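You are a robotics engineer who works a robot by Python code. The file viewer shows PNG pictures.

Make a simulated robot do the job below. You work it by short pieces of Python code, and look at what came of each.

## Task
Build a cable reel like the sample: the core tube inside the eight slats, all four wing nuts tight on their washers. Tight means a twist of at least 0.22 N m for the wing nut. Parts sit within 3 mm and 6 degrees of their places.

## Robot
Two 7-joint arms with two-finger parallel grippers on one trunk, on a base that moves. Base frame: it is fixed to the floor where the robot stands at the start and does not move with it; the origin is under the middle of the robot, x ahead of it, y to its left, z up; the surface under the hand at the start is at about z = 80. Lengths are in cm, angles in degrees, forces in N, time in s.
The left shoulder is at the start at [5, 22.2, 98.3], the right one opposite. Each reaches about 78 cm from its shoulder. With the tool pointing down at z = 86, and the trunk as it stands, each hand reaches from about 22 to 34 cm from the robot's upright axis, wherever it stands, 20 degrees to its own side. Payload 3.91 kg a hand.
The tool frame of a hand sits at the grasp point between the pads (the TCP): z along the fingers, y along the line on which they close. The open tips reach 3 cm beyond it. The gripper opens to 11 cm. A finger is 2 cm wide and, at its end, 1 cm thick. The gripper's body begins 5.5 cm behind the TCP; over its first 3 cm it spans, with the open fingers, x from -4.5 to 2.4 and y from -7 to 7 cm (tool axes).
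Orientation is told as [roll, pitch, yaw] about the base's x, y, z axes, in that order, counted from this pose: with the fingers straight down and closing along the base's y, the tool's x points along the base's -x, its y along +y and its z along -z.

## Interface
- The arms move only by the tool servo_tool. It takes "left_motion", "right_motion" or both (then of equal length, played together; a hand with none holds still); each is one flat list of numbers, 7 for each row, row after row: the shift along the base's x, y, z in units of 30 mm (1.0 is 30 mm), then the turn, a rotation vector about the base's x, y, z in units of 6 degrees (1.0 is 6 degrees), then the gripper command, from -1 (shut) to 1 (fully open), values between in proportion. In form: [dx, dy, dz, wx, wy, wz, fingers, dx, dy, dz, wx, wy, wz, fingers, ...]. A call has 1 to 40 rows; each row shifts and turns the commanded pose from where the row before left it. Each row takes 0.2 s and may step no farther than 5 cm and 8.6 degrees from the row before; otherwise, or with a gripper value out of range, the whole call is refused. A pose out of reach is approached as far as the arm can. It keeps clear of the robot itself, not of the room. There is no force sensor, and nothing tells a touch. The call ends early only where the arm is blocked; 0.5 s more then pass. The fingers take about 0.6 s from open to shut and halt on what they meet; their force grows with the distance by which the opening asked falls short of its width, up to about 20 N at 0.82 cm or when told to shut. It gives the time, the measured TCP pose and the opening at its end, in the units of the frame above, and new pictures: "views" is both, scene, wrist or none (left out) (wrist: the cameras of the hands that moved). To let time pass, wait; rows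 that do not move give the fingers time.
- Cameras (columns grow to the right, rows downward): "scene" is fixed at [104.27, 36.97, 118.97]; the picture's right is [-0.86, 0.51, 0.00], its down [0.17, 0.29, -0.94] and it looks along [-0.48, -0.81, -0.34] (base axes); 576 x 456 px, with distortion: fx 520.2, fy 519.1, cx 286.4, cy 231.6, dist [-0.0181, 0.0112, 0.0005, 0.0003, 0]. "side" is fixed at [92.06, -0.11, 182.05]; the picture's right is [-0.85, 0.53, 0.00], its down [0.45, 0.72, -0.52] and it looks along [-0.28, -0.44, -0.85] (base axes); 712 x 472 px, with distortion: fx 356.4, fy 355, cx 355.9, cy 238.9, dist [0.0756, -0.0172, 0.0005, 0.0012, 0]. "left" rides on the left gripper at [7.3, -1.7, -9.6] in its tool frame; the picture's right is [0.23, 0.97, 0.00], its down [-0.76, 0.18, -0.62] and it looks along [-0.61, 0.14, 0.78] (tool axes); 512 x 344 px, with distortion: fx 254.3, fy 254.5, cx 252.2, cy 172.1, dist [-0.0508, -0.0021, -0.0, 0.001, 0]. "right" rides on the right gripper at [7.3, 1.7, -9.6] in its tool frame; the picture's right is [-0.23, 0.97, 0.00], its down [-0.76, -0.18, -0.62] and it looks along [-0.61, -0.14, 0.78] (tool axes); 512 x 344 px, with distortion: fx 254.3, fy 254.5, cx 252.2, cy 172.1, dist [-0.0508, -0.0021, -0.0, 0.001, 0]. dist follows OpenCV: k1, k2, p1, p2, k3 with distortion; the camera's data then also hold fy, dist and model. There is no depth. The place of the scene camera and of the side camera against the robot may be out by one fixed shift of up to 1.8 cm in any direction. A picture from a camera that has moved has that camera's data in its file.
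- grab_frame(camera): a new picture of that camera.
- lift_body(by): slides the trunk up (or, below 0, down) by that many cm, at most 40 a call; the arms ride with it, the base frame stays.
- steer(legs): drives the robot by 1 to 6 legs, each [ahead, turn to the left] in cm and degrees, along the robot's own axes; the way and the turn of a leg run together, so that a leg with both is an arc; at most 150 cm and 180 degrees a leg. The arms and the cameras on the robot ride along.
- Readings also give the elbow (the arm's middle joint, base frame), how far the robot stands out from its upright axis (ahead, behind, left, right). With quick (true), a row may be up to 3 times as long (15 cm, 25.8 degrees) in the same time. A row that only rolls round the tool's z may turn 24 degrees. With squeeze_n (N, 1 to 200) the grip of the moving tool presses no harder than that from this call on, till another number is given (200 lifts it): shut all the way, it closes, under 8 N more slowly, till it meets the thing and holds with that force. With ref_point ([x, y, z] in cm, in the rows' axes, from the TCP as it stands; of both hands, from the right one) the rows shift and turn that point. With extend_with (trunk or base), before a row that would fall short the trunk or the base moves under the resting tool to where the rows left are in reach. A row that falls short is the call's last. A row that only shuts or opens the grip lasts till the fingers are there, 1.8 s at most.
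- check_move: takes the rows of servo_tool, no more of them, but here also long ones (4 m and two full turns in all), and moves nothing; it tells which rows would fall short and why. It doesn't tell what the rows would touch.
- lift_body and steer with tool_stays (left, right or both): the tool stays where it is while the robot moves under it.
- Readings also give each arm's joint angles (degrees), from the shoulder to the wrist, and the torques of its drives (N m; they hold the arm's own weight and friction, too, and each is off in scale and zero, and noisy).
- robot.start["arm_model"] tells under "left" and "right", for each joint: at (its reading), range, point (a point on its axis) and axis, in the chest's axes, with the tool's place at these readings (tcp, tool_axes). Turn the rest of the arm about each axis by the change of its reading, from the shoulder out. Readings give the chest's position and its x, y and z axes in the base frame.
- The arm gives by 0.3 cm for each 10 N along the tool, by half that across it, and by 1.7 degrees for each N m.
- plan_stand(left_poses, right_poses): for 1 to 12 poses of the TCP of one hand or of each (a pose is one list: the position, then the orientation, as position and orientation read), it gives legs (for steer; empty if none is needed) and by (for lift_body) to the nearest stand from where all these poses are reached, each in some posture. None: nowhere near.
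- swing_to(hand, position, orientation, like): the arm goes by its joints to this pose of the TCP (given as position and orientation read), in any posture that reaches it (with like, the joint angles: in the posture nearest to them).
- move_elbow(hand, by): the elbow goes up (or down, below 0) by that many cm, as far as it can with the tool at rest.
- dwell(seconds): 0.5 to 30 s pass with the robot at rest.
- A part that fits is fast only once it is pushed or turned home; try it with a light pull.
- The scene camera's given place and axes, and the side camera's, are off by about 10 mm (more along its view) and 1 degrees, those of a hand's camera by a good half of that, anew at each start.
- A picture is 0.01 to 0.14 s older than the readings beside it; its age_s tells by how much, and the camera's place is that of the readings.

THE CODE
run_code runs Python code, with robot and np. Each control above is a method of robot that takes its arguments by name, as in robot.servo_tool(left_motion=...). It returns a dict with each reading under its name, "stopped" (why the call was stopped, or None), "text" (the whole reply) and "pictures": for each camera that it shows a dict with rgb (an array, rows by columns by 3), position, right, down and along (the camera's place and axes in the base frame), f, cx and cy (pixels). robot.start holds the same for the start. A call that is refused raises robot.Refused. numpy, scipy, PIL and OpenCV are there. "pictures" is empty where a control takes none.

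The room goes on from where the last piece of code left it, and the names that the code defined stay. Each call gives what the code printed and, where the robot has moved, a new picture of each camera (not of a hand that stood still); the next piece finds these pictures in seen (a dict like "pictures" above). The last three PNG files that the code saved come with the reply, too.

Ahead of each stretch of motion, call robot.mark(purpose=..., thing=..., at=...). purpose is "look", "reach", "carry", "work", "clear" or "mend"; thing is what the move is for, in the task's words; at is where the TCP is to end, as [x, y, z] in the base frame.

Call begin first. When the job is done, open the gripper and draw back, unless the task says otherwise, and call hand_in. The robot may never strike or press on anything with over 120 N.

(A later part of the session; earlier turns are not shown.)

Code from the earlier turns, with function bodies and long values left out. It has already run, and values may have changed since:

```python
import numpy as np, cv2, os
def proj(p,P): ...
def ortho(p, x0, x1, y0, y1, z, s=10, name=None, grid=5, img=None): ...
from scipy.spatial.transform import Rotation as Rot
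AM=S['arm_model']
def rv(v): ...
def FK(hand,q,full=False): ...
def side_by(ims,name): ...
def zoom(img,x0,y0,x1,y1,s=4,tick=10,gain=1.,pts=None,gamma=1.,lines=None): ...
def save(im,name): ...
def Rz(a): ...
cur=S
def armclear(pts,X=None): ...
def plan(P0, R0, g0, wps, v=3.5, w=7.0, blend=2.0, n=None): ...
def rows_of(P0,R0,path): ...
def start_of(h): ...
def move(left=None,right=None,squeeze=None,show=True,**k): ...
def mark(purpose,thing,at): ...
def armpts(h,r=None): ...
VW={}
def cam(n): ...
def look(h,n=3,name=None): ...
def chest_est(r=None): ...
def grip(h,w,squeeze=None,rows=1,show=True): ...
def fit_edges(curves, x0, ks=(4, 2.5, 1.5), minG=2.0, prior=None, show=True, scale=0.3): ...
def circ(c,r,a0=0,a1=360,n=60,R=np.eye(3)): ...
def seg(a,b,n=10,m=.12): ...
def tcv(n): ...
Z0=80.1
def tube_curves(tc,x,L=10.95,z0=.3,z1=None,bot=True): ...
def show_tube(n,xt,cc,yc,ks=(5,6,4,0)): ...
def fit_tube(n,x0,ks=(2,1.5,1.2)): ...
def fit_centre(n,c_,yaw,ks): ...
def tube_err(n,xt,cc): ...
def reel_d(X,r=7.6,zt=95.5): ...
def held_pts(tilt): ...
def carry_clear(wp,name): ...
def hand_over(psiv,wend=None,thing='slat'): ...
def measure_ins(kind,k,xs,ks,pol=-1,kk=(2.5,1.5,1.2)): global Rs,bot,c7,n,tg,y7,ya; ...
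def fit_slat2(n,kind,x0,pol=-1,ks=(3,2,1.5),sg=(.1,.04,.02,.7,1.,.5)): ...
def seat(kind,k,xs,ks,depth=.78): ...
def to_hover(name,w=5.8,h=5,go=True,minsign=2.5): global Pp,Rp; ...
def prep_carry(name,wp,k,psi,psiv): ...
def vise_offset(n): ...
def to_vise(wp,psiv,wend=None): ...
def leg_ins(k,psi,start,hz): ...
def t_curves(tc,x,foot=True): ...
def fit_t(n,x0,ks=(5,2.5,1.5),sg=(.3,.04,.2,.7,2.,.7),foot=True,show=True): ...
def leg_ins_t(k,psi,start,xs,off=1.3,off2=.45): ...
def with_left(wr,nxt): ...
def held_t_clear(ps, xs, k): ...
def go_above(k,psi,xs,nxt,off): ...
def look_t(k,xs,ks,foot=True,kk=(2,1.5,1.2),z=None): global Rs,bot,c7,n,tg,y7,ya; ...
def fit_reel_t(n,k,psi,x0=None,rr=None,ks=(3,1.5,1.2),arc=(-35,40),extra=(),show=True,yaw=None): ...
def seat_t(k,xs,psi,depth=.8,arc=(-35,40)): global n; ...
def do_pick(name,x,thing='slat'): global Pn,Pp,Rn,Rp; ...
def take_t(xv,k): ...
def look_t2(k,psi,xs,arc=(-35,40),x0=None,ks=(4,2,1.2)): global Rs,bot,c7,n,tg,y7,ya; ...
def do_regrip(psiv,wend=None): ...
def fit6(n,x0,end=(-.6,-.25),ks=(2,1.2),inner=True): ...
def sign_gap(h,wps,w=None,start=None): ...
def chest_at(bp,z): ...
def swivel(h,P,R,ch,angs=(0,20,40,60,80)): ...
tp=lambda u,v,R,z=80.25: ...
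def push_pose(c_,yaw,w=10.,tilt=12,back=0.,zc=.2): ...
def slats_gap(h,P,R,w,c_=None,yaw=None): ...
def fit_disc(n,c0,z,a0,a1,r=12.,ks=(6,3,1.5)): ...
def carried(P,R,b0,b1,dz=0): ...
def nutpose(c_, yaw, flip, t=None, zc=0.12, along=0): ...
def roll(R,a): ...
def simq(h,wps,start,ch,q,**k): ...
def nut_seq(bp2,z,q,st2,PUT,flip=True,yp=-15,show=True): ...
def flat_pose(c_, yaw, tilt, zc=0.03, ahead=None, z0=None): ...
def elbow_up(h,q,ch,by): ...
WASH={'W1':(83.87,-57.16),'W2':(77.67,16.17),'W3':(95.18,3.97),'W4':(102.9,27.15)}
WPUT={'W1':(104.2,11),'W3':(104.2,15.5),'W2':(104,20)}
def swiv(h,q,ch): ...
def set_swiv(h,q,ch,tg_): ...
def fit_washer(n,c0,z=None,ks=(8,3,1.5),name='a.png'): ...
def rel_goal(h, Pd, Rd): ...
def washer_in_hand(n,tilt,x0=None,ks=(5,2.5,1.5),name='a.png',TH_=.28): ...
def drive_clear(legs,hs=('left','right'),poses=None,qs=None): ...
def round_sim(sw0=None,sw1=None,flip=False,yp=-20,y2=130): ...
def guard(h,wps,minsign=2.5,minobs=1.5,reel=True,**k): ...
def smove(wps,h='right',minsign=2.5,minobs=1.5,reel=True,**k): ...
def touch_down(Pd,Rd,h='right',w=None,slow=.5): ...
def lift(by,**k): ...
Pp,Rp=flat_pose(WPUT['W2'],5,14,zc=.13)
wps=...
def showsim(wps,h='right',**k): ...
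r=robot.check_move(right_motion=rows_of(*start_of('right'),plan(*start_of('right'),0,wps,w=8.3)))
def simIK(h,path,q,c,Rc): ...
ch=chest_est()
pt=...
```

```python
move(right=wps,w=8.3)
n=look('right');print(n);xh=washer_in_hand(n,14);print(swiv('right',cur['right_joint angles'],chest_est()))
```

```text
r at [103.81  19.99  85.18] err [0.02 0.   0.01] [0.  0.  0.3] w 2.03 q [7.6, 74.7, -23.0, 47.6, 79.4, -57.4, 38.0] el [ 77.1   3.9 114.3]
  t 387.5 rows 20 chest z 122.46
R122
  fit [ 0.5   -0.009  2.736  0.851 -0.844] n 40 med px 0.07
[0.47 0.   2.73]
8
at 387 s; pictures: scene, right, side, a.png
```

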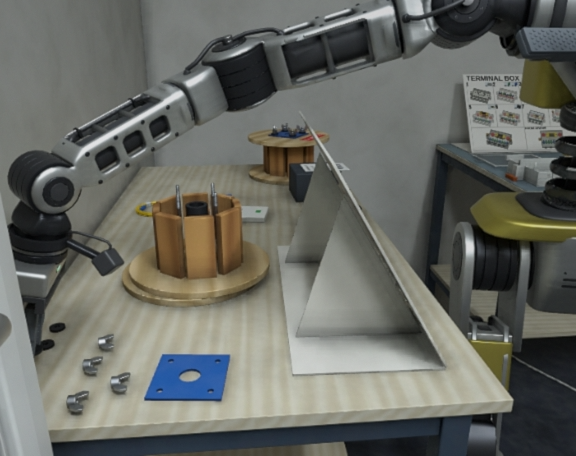

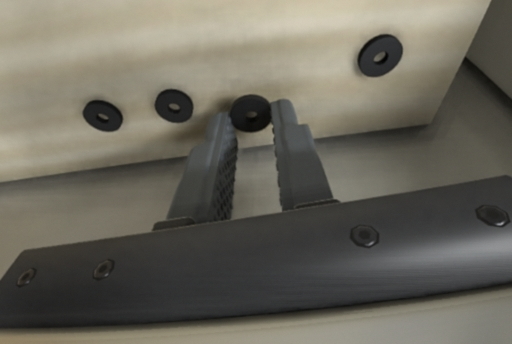

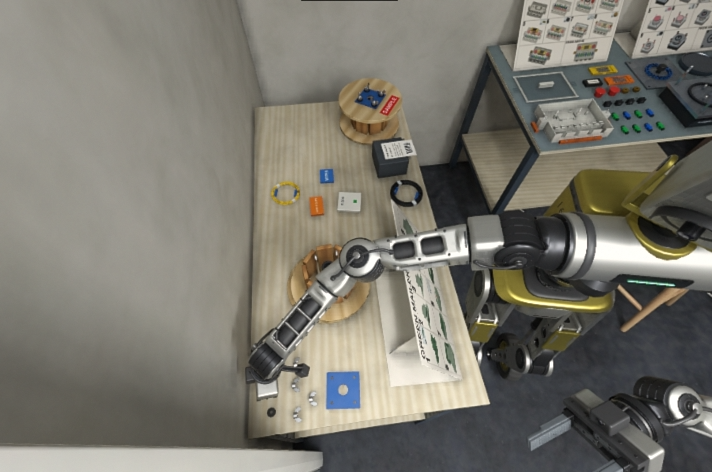

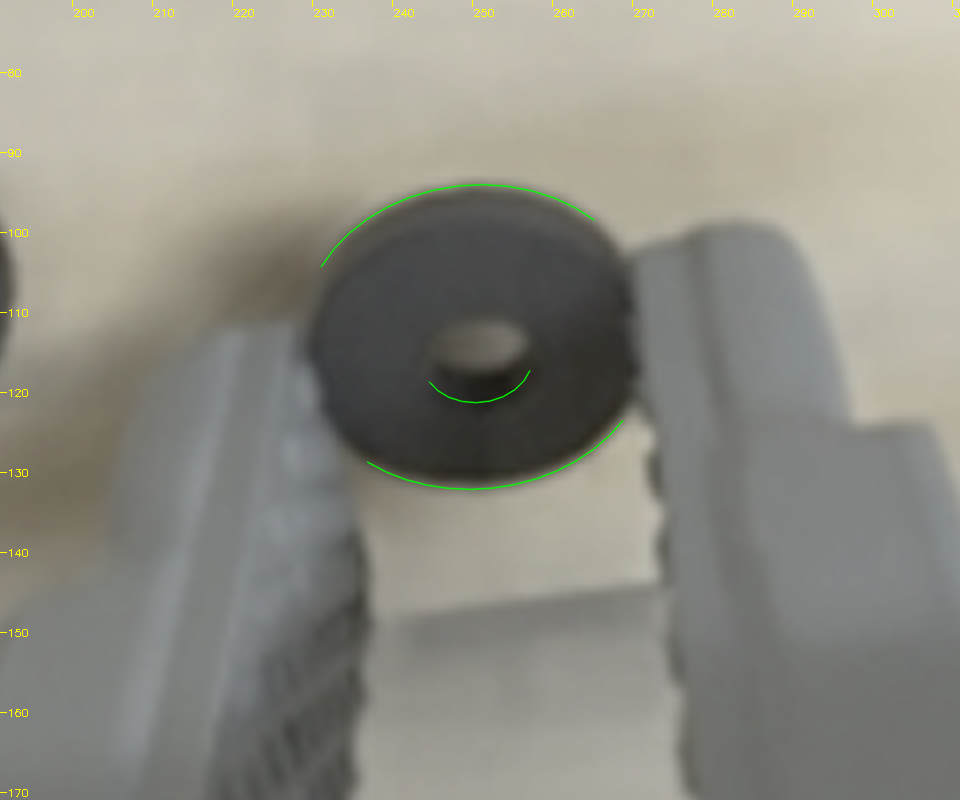

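```python
print('arm-sign',armclear(armpts('right')))
e=touch_down(Pp,Rp)
mark('clear','washer',Pp+[0,0,2])
grip('right',3.2)
n=look('right');x=fit_washer(n,WPUT['W2']);WASH['W2']=tuple(x[:2])
n2=look('side');n3=look('scene')
save(side_by([ortho(cam(n2),76,108,8,33,Z0+.4,24),ortho(cam(n3),76,108,8,33,Z0+.4,24)]),'b.png')
```

```text
arm-sign 4.6
 guard 5 rows; arm-sign 3.4 err 0.01 {'sign': 25.4, 'wall': 2.6, 'reel': 16.04} zmin 80.0 q [11, 71, -24, 44, 77, -56, 37] sw 5 q6min 56.0
  r at [103.85  19.97  83.29] err [ 0.08 -0.01  0.12] [0.1 0.1 0.1] w 2.03 q [11.0, 71.1, -23.9, 43.2, 76.9, -56.7, 36.3] el [ 76.8   5.2 112.6]
  t 388.9 rows 5 chest z 122.46
  off [ 0.06 -0.01  0.11] F [ 0.2 -1.1  0.2]
  grip right 3.23 t 389.5 err [ 0.07 -0.01  0.12]
  fit [104.052  19.979   1.119   0.33 ] n 42 med px 0.14
Traceback (most recent call last):
  File "code168", line 7, in <module>
    save(side_by([ortho(cam(n2),76,108,8,33,Z0+.4,24),ortho(cam(n3),76,108,8,33,Z0+.4,24)]),'b.png')
         ~~~~~~~^^^^^^^^^^^^^^^^^^^^^^^^^^^^^^^^^^^^^^^^^^^^^^^^^^^^^^^^^^^^^^^^^^^^^^^^^^^
TypeError: side_by() missing 1 required positional argument: 'name'
at 390 s; pictures: scene, right, side, a.png
```

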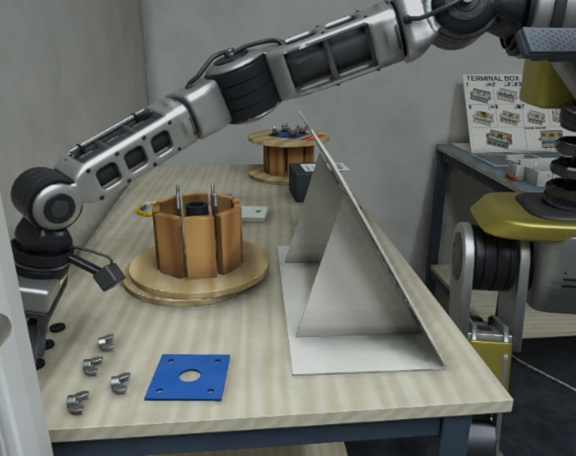

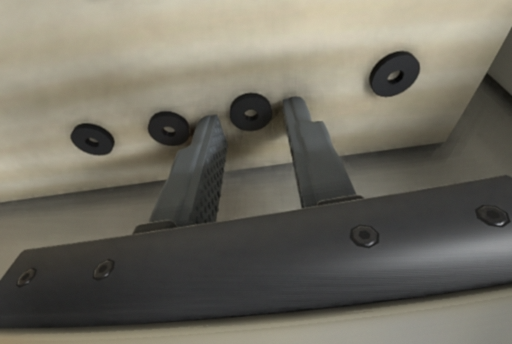

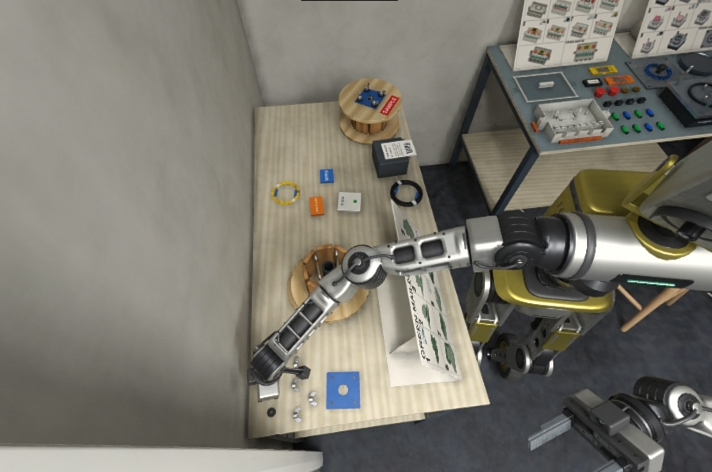

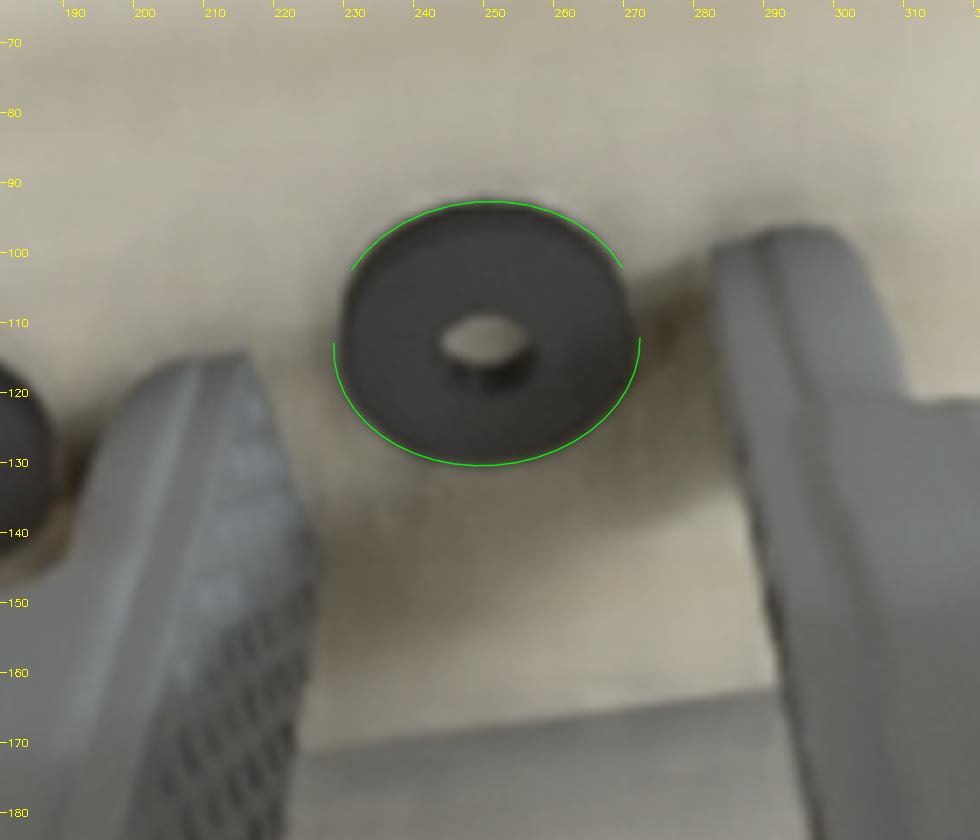

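```python
def plate_curves(p,C,Rm,side=8.5,hs=5.94,hr=.34,cr=1.25,th=.3,outline=True):
    # C: centre of the top face
    out=[];cl=Rm.T@(p['position']-C)
    if outline:
        for k in range(4):
            Rk=Rz(90*k);dz=-th if (Rk.T@cl)[0]>side/2 else 0
            a,b=[C+Rm@(Rk@[side/2,s*side/2,dz]) for s in(-1,1)];out.append((p,*seg(a,b,14,.06)))
    for c_,r_,m in [(Rz(90*k)@[hs/2,hs/2,0],hr,8) for k in range(4)]+[(np.zeros(3),cr,14)]:
        az=np.degrees(np.arctan2(*(cl-c_)[:2][::-1]));out.append((p,*circ(C+Rm@c_,r_,az-70,az+70,m,Rm)))
    return out
def fit_plate(n,x0,z=None,ks=(8,4,2),name='a.png',free=False):
    p=cam(n);z=z or Z0+.3;x0=np.r_[x0[:3],8.5,5.94,.34,1.25]
    cv_=lambda x:plate_curves(p,np.r_[x[:2],z],Rz(x[2]),*x[3:])
    x=fit_edges(cv_,x0,ks,prior=lambda y:(y-x0)/([1,1,5,.1,.1,.05,.05] if free else [1,1,5,.003,.003,.003,.003]))
    save(zoom(p['rgb'],0,0,512,260,2.4,50,gamma=.8,lines=[proj(p,c_[1]) for c_ in cv_(x)]),name);return x
xp=fit_plate('R118',[84.3,24.4,-6],free=True)
xp2=fit_plate('R121',xp,free=True,name='b.png')
side_by([ortho(cam(n2),76,108,8,33,Z0+.4,24),ortho(cam(n3),76,108,8,33,Z0+.4,24)],'c.png')
```

```text
fit [84.328 24.539 -5.713  8.769  6.024  0.484  1.46 ] n 107 med px 0.19
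  fit [84.289 24.221 -6.063  8.353  5.885  0.426  1.382] n 80 med px 0.16
at 390 s; pictures: a.png, b.png, c.png
```

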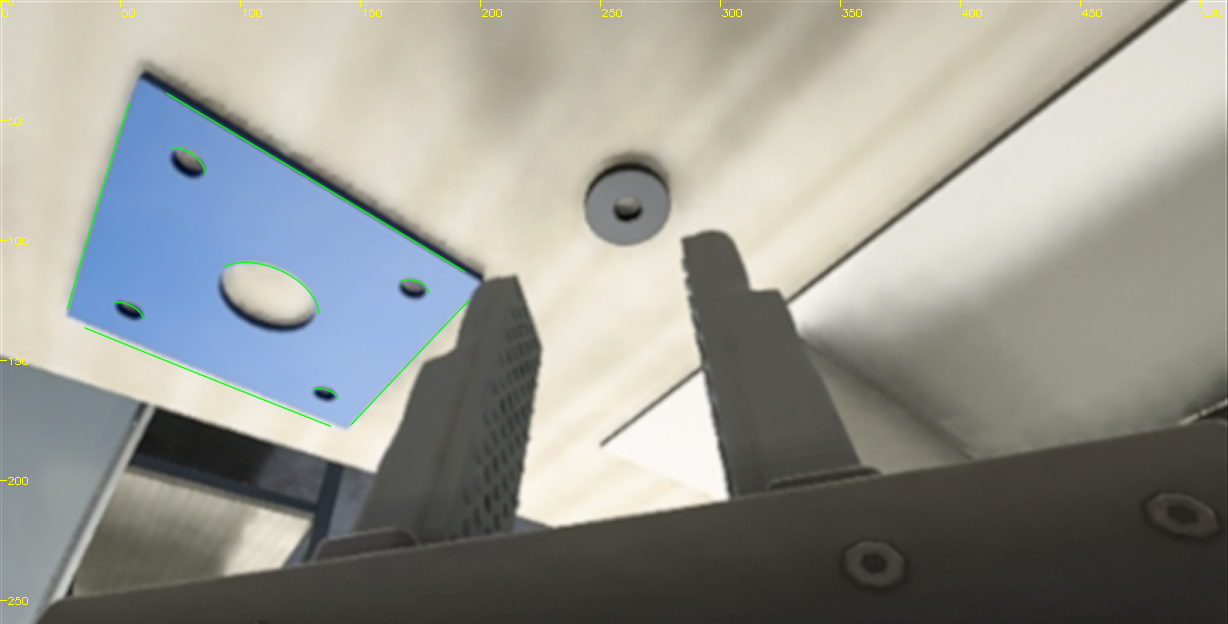

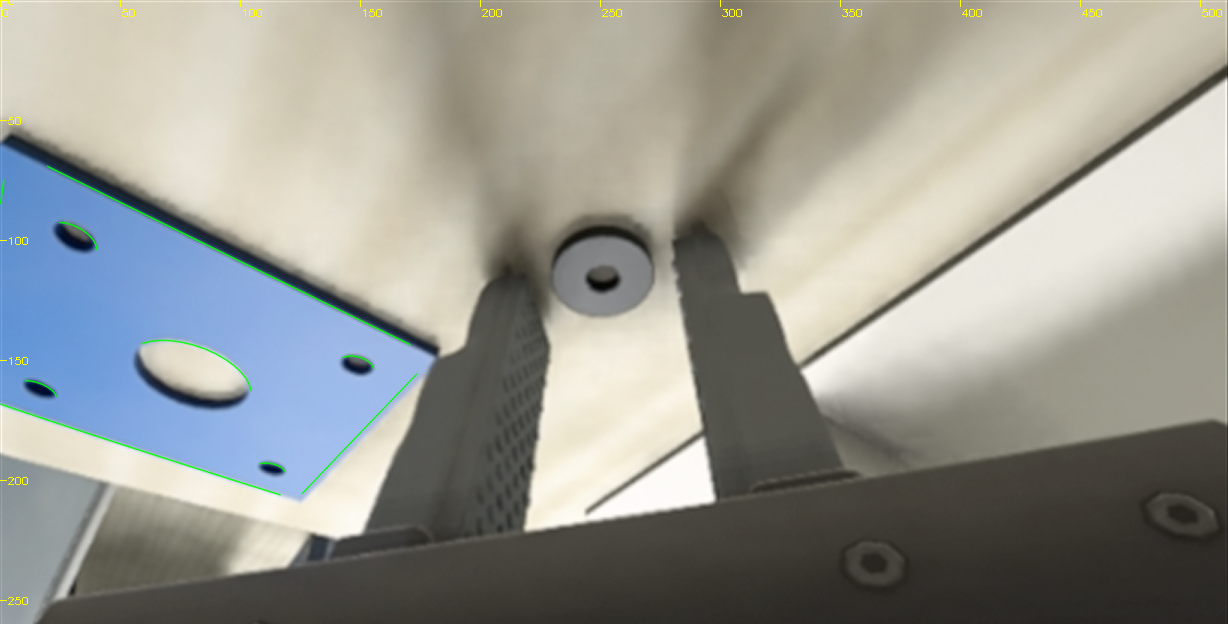

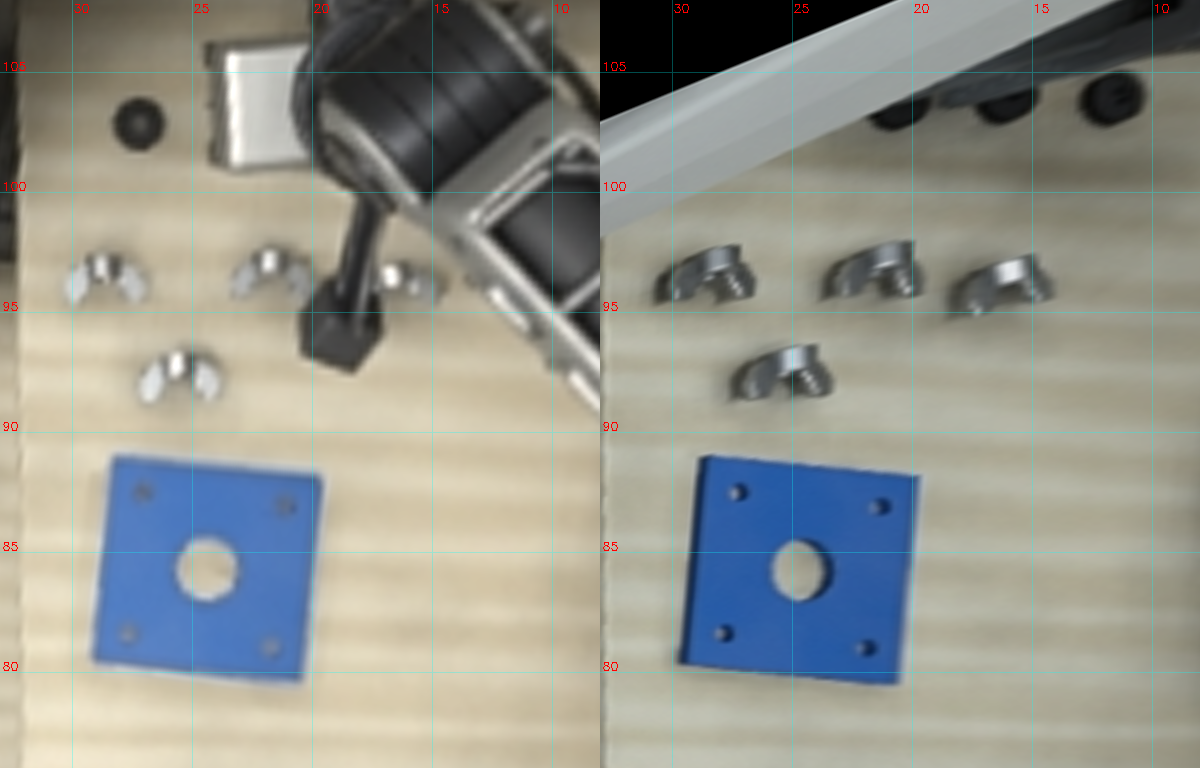

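```python
PL=np.array([84.3,24.4,-6.])
Pd,Rd=flat_pose(PL,PL[2],8,zc=.1)
P0,R0_=start_of('right')
wps=[(P0+[-.3,0,2.5],None,None,.7),(P0+[-5,1,5.5],None,5.),(Pd+[0,0,4.5],Rd,10.4)]
guard('right',wps);showsim(wps)
```

```text
guard 9 rows; arm-sign 3.8 err 0.02 {'sign': 7.4, 'wall': 2.8, 'reel': 14.35} zmin 80.7 q [-18, 101, -25, 101, 83, -46, 100] sw 39 q6min 43.0
[103.7  20.   83.8] [  9  72 -24  45  78 -57  38] 0.0 6
[102.8  20.1  85.4] [  3  77 -22  53  81 -56  43] 0.0 12
[100.6  20.6  87.4] [ -9  86 -22  64  89 -51  51] 0.0 25
[97.5 21.3 88.3] [-14  96 -27  75  95 -45  61] 0.0 38
[94.2 22.  88.3] [-15  99 -30  83  94 -43  71] 0.0 42
[90.8 22.8 88.1] [-16 101 -29  90  91 -43  81] 0.0 43
[87.4 23.6 87.8] [-17 102 -28  96  87 -44  91] 0.0 42
[85.  24.2 87.7] [-17 102 -26 100  84 -45  97] 0.02 40
[84.1 24.4 87.6] [-18 101 -25 101  83 -46 100] 0.0 39
at 390 s; pictures: none, as the robot has not moved
```

```python
mark('reach','plate',Pd)
smove(wps)
print('sw',swiv('right',cur['right_joint angles'],chest_est()),'arm-sign',armclear(armpts('right')))
n=look('right');print(n);xp=fit_plate(n,PL,free=True)
```

```text
guard 9 rows; arm-sign 3.8 err 0.02 {'sign': 7.4, 'wall': 2.8, 'reel': 14.35} zmin 80.7 q [-18, 101, -25, 101, 83, -46, 100] sw 39 q6min 43.0
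  r at [83.95 24.69 87.81] err [-0.1   0.26  0.2 ] [0.2 0.1 0.1] w 10.38 q [-17.3, 101.0, -25.3, 101.5, 82.8, -46.8, 99.8] el [ 78.1   4.1 126.4]
  t 391.7 rows 9 chest z 122.46
sw 38 arm-sign 8.2
R126
  fit [84.425 24.279 -5.924  8.77   5.93   0.359  1.283] n 104 med px 0.07
at 392 s; pictures: scene, right, side, a.png
```

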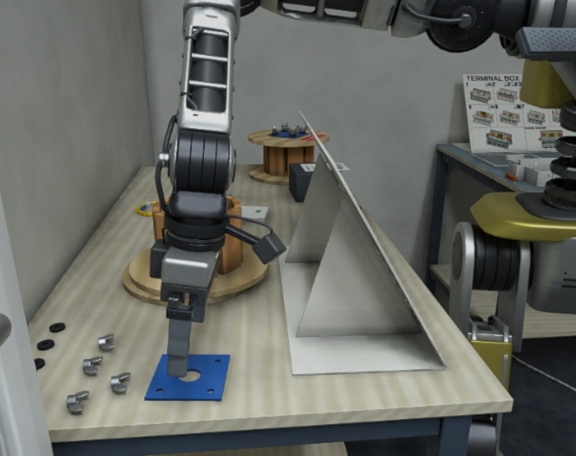

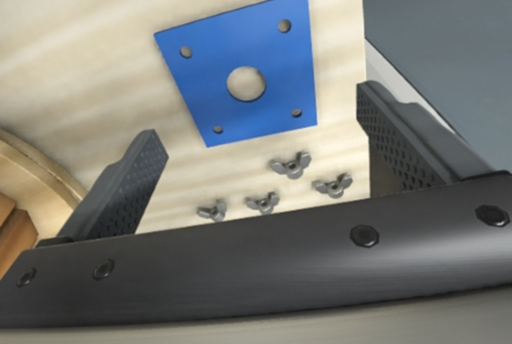

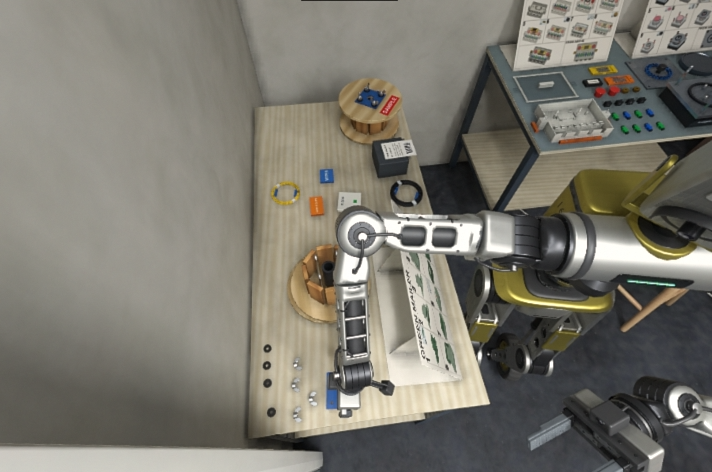

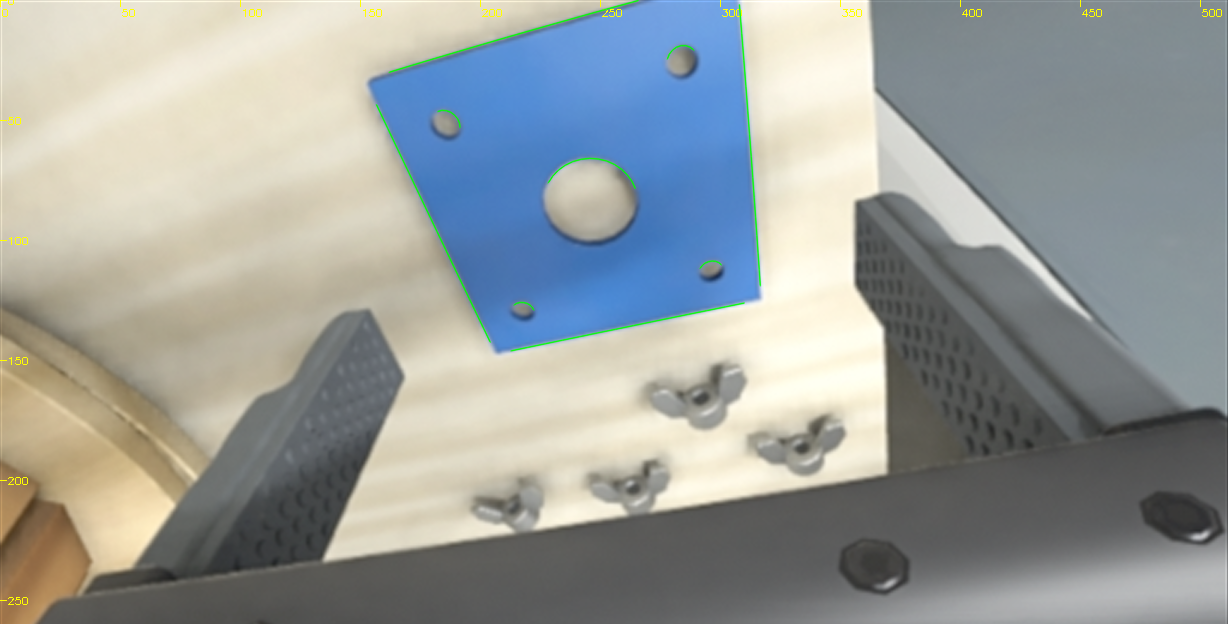

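```python
PL=xp[:3].copy();PSIDE,PHS,PHR,PCR=8.76,5.94,.36,1.28
save(zoom(VW[n]['rgb'],185,140,365,230,7,10,gamma=1.2),'b.png')
Pd,Rd=flat_pose(PL,PL[2],8,zc=.15,ahead=.7)
e=touch_down(Pd,Rd,w=10.)
n=look('right');print(n);xp2=fit_plate(n,PL,free=True)
```

```text
guard 6 rows; arm-sign 7.5 err 0.02 {'sign': 7.6, 'wall': 21.4, 'reel': 14.93} zmin 79.8 q [-19, 87, -20, 95, 72, -53, 98] sw 26 q6min 47.0
  r at [84.4  24.24 83.15] err [0.02 0.21 0.2 ] [ 0.3 -0.   0.1] w 9.96 q [-18.0, 87.4, -20.4, 95.6, 72.2, -52.7, 97.6] el [ 78.1   2.3 119.8]
  t 393.2 rows 6 chest z 122.46
  off [ 0.13 -0.06 -0.  ] F [ 1.4 -0.8  2.3]
R127
  fit [84.429 24.283 -5.837  8.789  5.952  0.362  1.29 ] n 108 med px 0.09
at 393 s; pictures: scene, right, side, b.png, a.png
```

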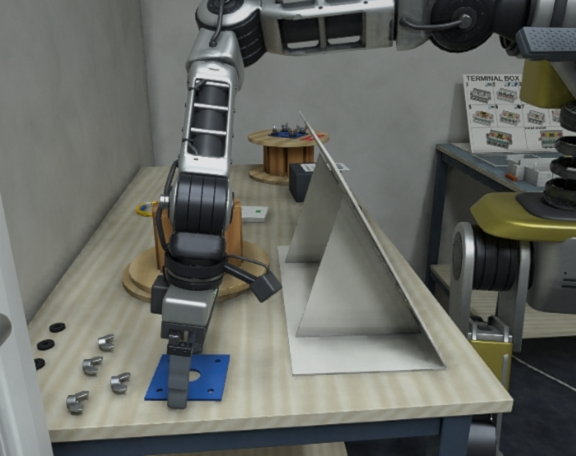

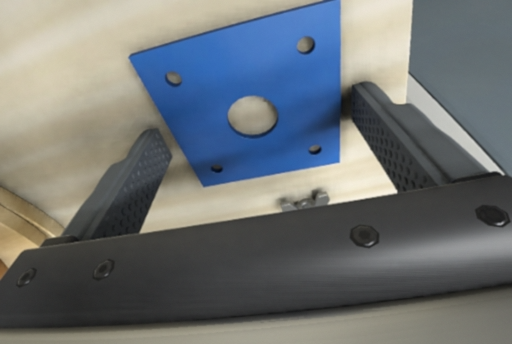

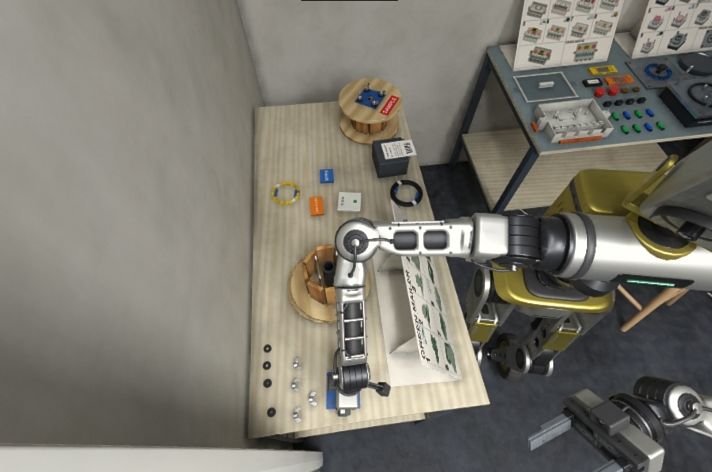

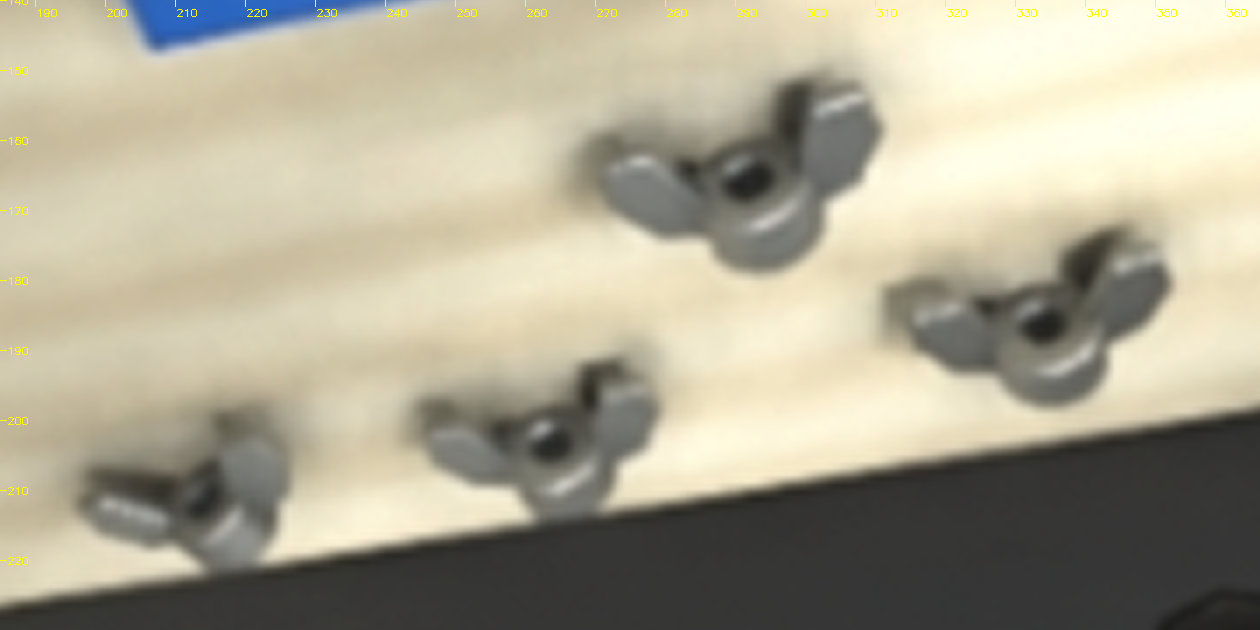

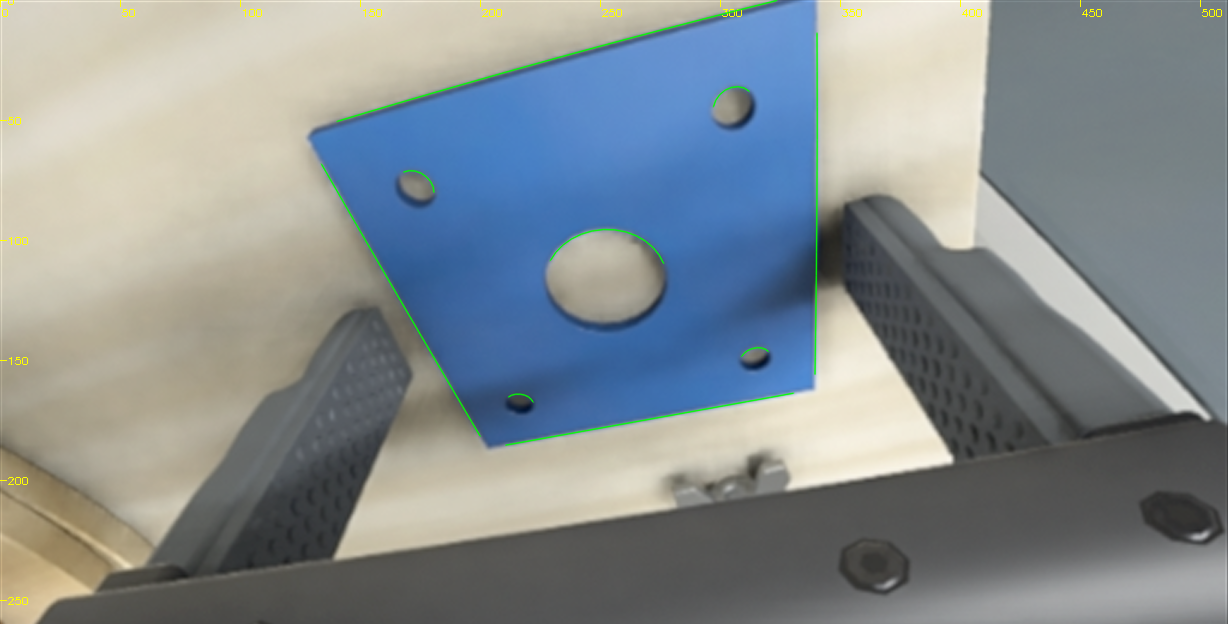

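```python
w_=grip('right',0)
assert 8.3<w_<9.
PLPUT=np.array([103.3,3.,0.])
Pp,Rp=flat_pose(PLPUT,0,8,zc=.15,ahead=.7)
mark('carry','plate',Pp)
P0,R0_=start_of('right')
wps=[(P0+[0,0,1.5],None,None,.4),(P0+[2,-1,5.],None,None),(np.array([99,13,88.]),Rp,None),(Pp+[0,1,3.2],Rp,None),(Pp+[0,0,1.5],Rp,None,.7)]
guard('right',wps);showsim(wps+[(Pp,Rp,None)])
```

```text
grip right 8.78 t 394.4 err [0.04 0.21 0.16]
 guard 13 rows; arm-sign 7.6 err 0.01 {'sign': 9.4, 'wall': 2.9, 'reel': 3.13} zmin 80.2 q [2, 92, -73, 47, 153, -40, 7] sw 70 q6min 35.0
[84.4 24.  83.3] [-18  88 -21  96  73 -52  98] 0.01 28
[84.8 23.8 84.7] [-20  94 -22  97  77 -49  98] 0.01 34
[86.1 23.  86.7] [-19 102 -27  97  86 -43  95] 0.0 43
[88.4 21.4 87.9] [-16 106 -34  95  95 -38  86] 0.0 49
[91.1 19.3 88. ] [-13 106 -41  90 103 -36  74] 0.01 53
[93.8 17.1 88. ] [ -9 105 -46  84 110 -35  62] 0.02 55
[96.6 14.9 88. ] [ -6 103 -51  77 118 -36  50] 0.0 56
[98.9 12.4 87.8] [ -3 101 -56  70 125 -37  39] 0.01 57
[100.6   9.5  87.4] [  0  99 -61  64 133 -38  28] 0.0 61
[102.    6.4  86.8] [  1  97 -67  57 142 -39  18] 0.0 65
[102.9   4.1  85.5] [  2  94 -71  50 149 -40  10] 0.0 68
[103.1   3.1  84. ] [  2  90 -72  46 152 -40   7] 0.01 69
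[103.1   3.   83.2] [  2  89 -72  44 152 -40   6] 0.0 69
at 394 s; pictures: scene, right, side
```

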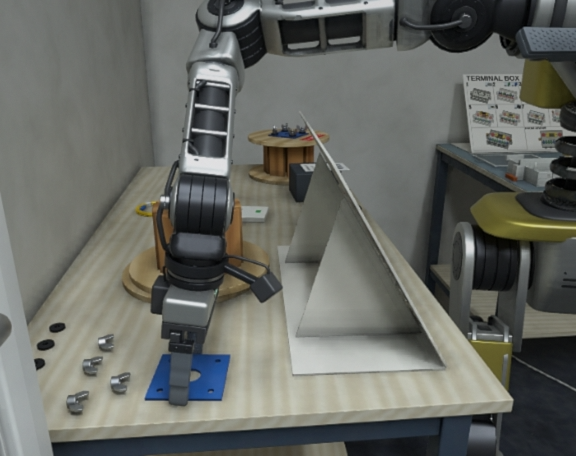

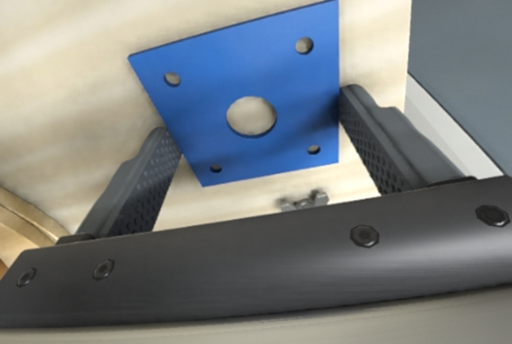

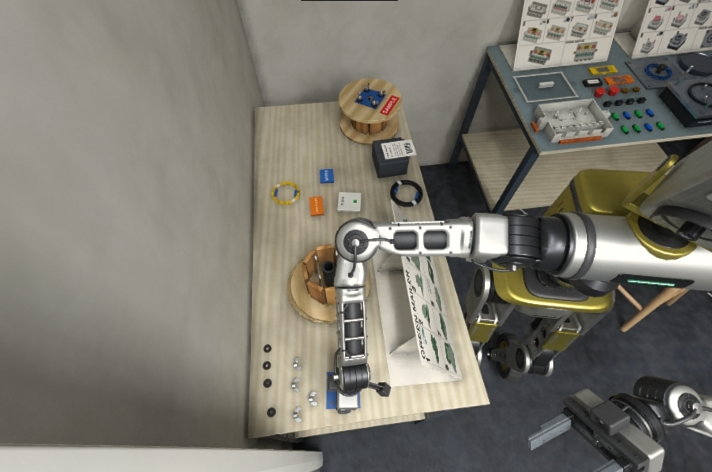

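```python
def plate_in_hand(n,tilt,x0=None,ks=(6,3,1.5),name='a.png',ahead=.7,zc=.15):
    tc=tcv(n);Pw,Rw=flat_pose([0,0],0,tilt,zc=zc,z0=0,ahead=ahead);c0=Rw.T@([0,0,.3]-Pw)
    x0=np.r_[c0,0,0,0] if x0 is None else np.array(x0)
    cv_=lambda x:plate_curves(tc,x[:3],Rw.T@rv(np.radians(x[3:])),PSIDE,PHS,PHR,PCR)
    x=fit_edges(cv_,x0,ks,prior=lambda y:(y-x0)/[.5,.3,.3,2,5,2])
    save(zoom(tc['rgb'],80,0,430,230,3.2,50,gamma=.8,lines=[proj(tc,c_[1]) for c_ in cv_(x)]),name);print('  nominal',c0.round(2));return x
PSIDE,PHS,PHR,PCR=8.79,5.94,.36,1.29
n=look('right');xa=plate_in_hand(n,8)
move(right=wps[:1])
n=look('right');xb=plate_in_hand(n,8,xa)
```

```text
fit [ 0.349 -0.02   2.743 -0.172  0.019  0.077] n 106 med px 0.08
  nominal [0.23 0.   2.75]
  r at [84.34 24.23 84.57] err [-0.03  0.19  0.12] [ 0.4 -0.   0. ] w 8.78 q [-19.2, 92.4, -21.5, 97.6, 75.8, -50.0, 98.9] el [ 78.1   2.7 122.3]
  t 395.6 rows 4 chest z 122.46
  fit [ 0.345 -0.022  2.738 -0.126  0.081  0.1  ] n 104 med px 0.12
  nominal [0.23 0.   2.75]
at 396 s; pictures: scene, right, side, a.png
```

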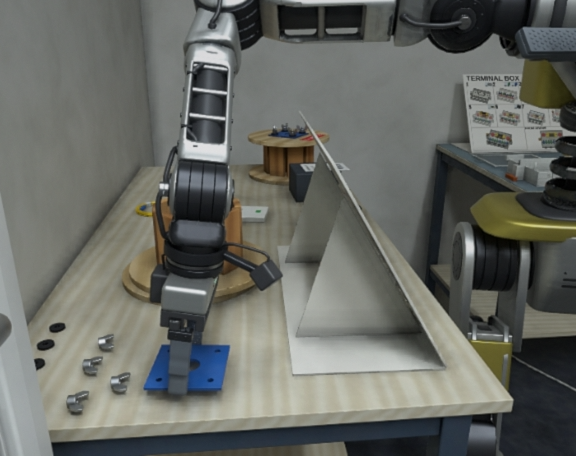

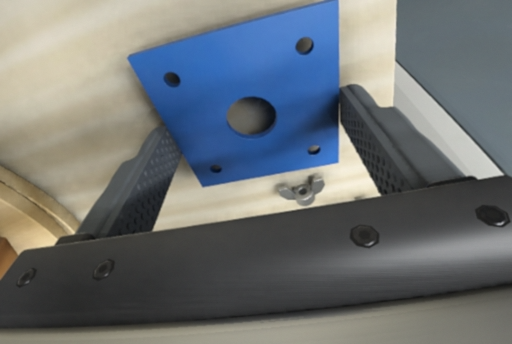

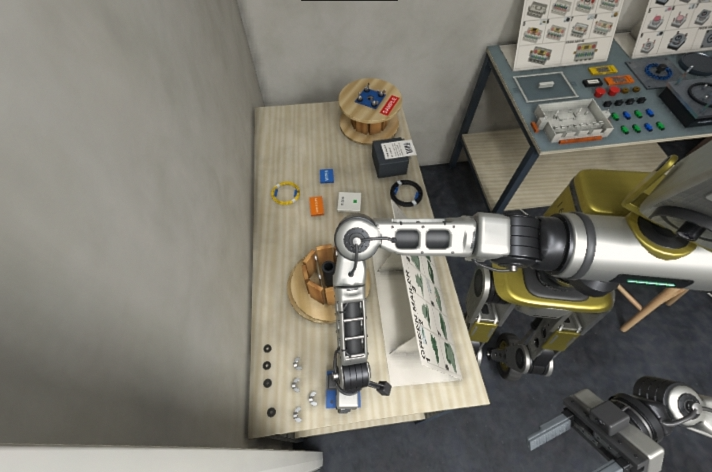

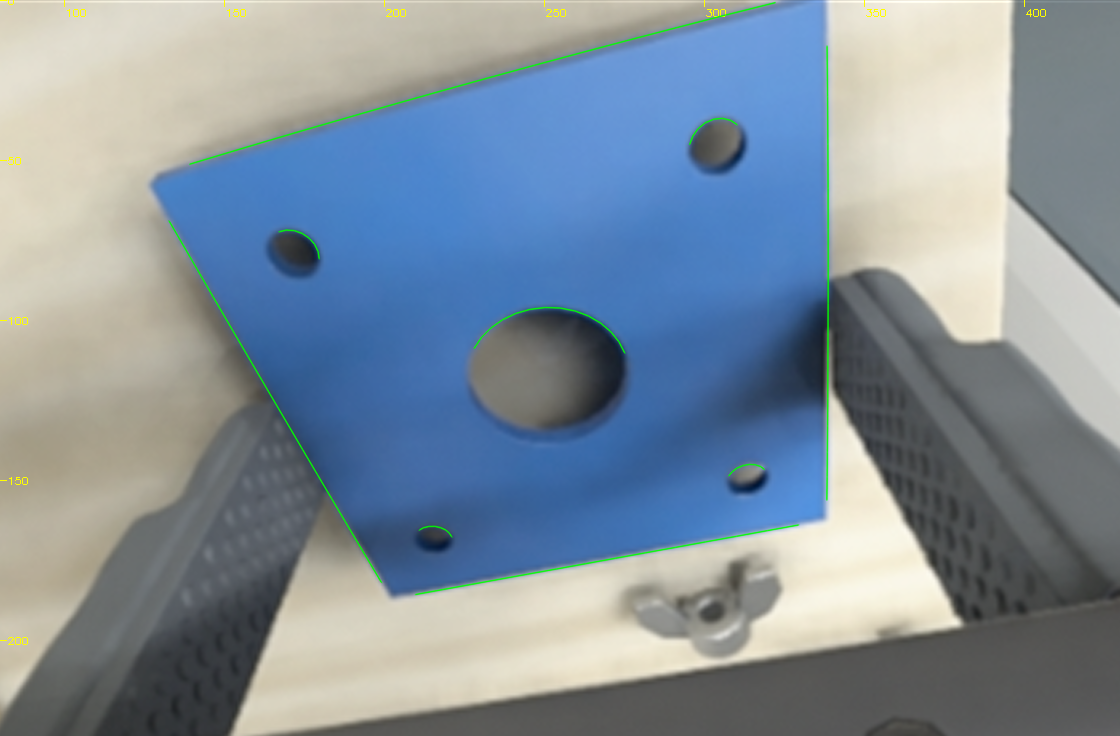

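```python
smove(wps[1:])
print('sw',swiv('right',cur['right_joint angles'],chest_est()),'arm-sign',armclear(armpts('right')))
n=look('right');xb=plate_in_hand(n,8,xa)
assert np.abs(xb-xa)[:3].max()<.15
e=touch_down(Pp,Rp)
mark('clear','plate',Pp+[0,0,3])
grip('right',10.)
n=look('right');xp=fit_plate(n,PLPUT,free=True,name='b.png');PL=xp[:3].copy()
```

```text
guard 12 rows; arm-sign 8.4 err 0.01 {'sign': 9.2, 'wall': 2.9, 'reel': 3.13} zmin 81.5 q [2, 92, -73, 47, 153, -40, 7] sw 70 q6min 36.0
  r at [103.16   2.93  84.75] err [ 0.01 -0.07  0.1 ] [ 0.  -0.1  0.1] w 8.78 q [3.3, 91.9, -74.4, 47.0, 153.0, -40.0, 6.4] el [ 78.    1.3 121.4]
  t 398.3 rows 12 chest z 122.46
sw 70 arm-sign 9.8
  fit [ 0.354 -0.022  2.733 -0.2    0.009  0.059] n 105 med px 0.11
  nominal [0.23 0.   2.75]
 guard 4 rows; arm-sign 8.6 err 0.01 {'sign': 26.1, 'wall': 2.9, 'reel': 3.07} zmin 79.9 q [4, 88, -74, 43, 151, -40, 7] sw 68 q6min 40.0
  r at [103.17   3.07  83.23] err [0.04 0.01 0.17] [0.  0.3 0.2] w 8.78 q [3.9, 88.4, -73.5, 42.9, 151.3, -41.3, 6.4] el [ 77.8   1.9 119.6]
  t 399.8 rows 4 chest z 122.46
  off [0.03 0.07 0.08] F [-1.1 -1.3  1.4]
  grip right 9.98 t 400.3 err [0.09 0.07 0.18]
  fit [103.228   3.107   0.15    8.811   5.971   0.362   1.291] n 108 med px 0.13
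at 400 s; pictures: scene, right, side, a.png, b.png
```

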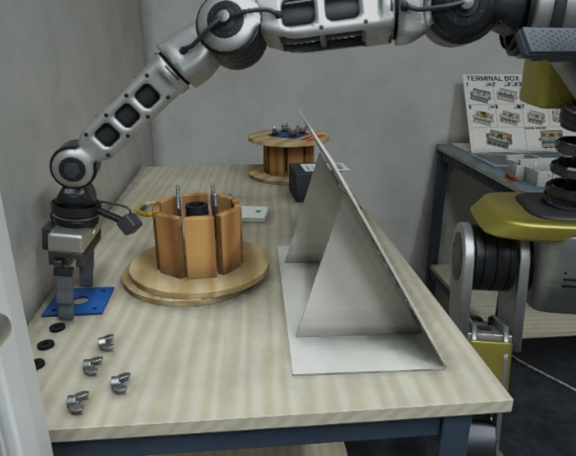

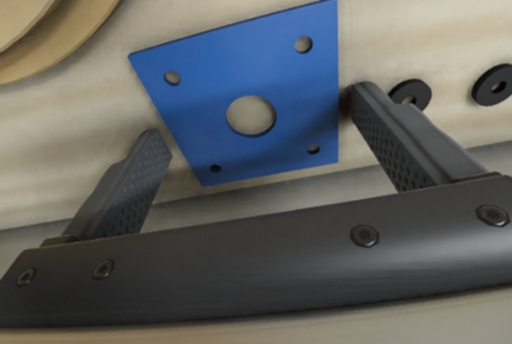

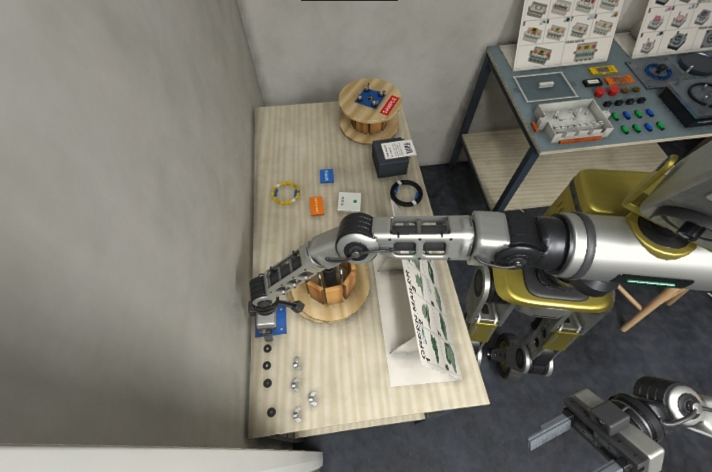

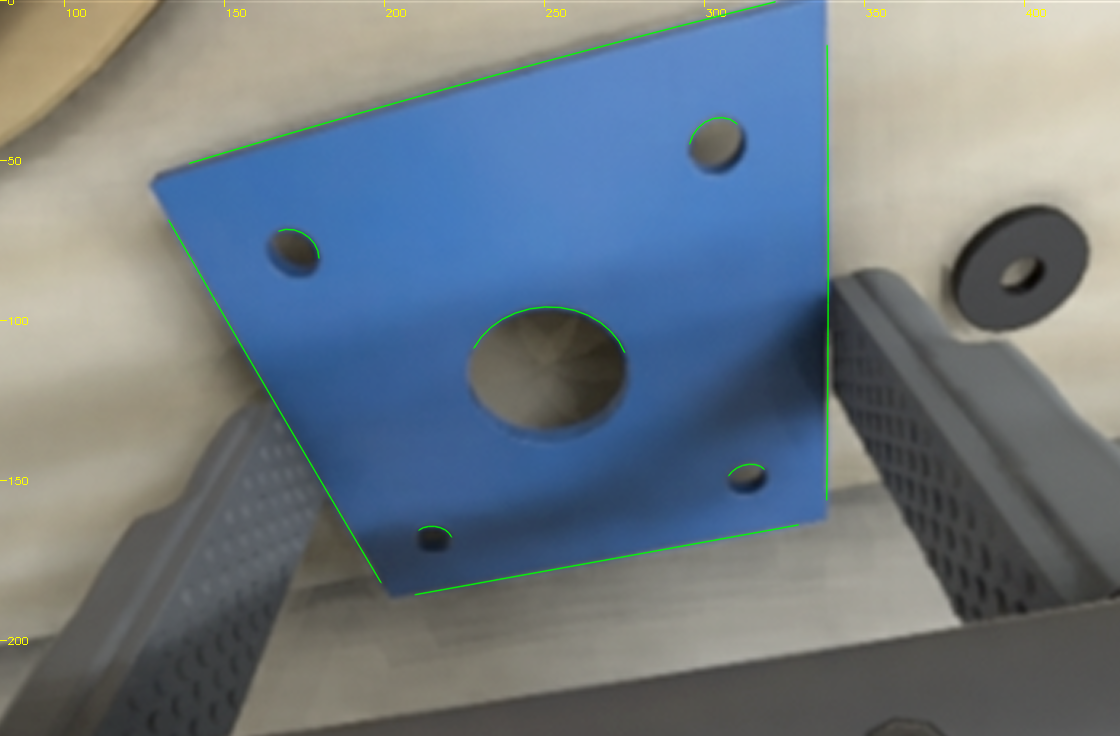

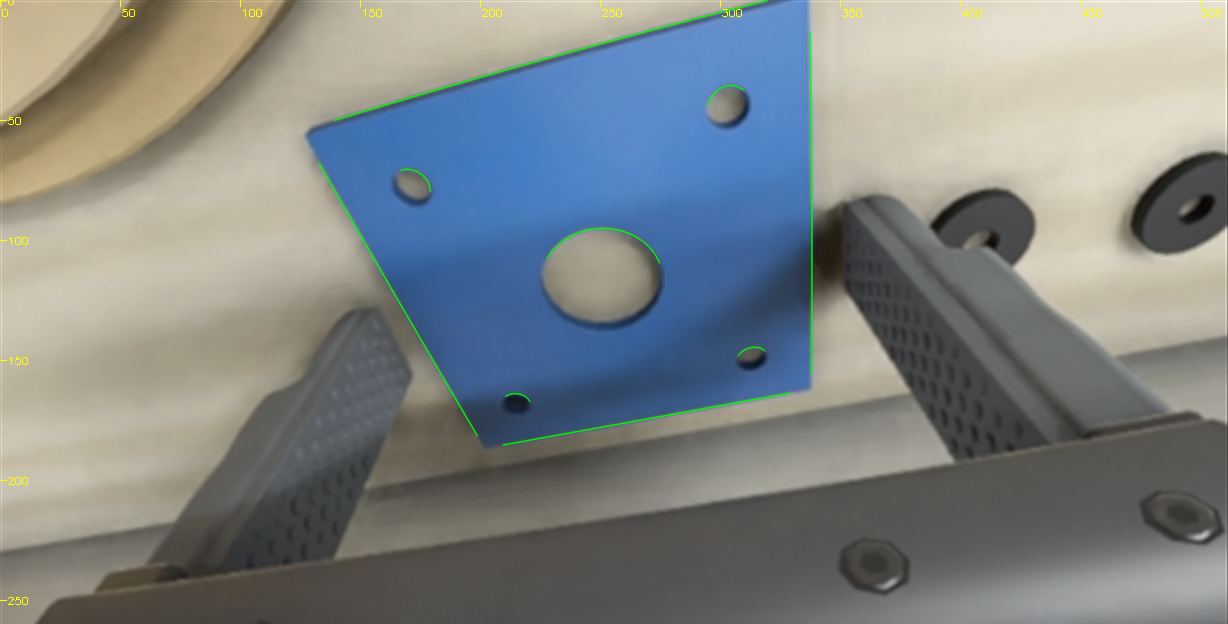

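```python
print([k for k in VW][-14:])
ns=look('scene',6);nd=look('side',6)
def nutzoom(n,c_,hw=2.6,size=420,lines=None,gamma=1.):
    p=cam(n);X=np.array(c_,float);u_,v_=proj(p,X[None])[0];d=np.linalg.norm(X-p['position']);hp=int(np.ceil(hw/d*p['f']))+1
    im=zoom(p['rgb'],u_-hp,v_-hp,u_+hp,v_+hp,size/(2*hp),5,gamma=gamma,lines=None if lines is None else [proj(p,L) for L in lines]);return cv2.resize(im,(size,size))
c_=[92.3,25.6,80.7]
save(np.hstack([nutzoom(k,c_) for k in('R126','R129',ns)]),'a.png')
c_=[95.7,16.5,80.7]
save(np.hstack([nutzoom(k,c_) for k in('R126',nd,ns)]),'b.png')
save(zoom(VW[ns]['rgb'],55,325,140,420,11,10),'c.png')
```

```text
['R118', 'sd119', 'sc120', 'R121', 'R122', 'R123', 'sd124', 'sc125', 'R126', 'R127', 'R128', 'R129', 'R130', 'R131']
at 400 s; pictures: a.png, b.png, c.png
```

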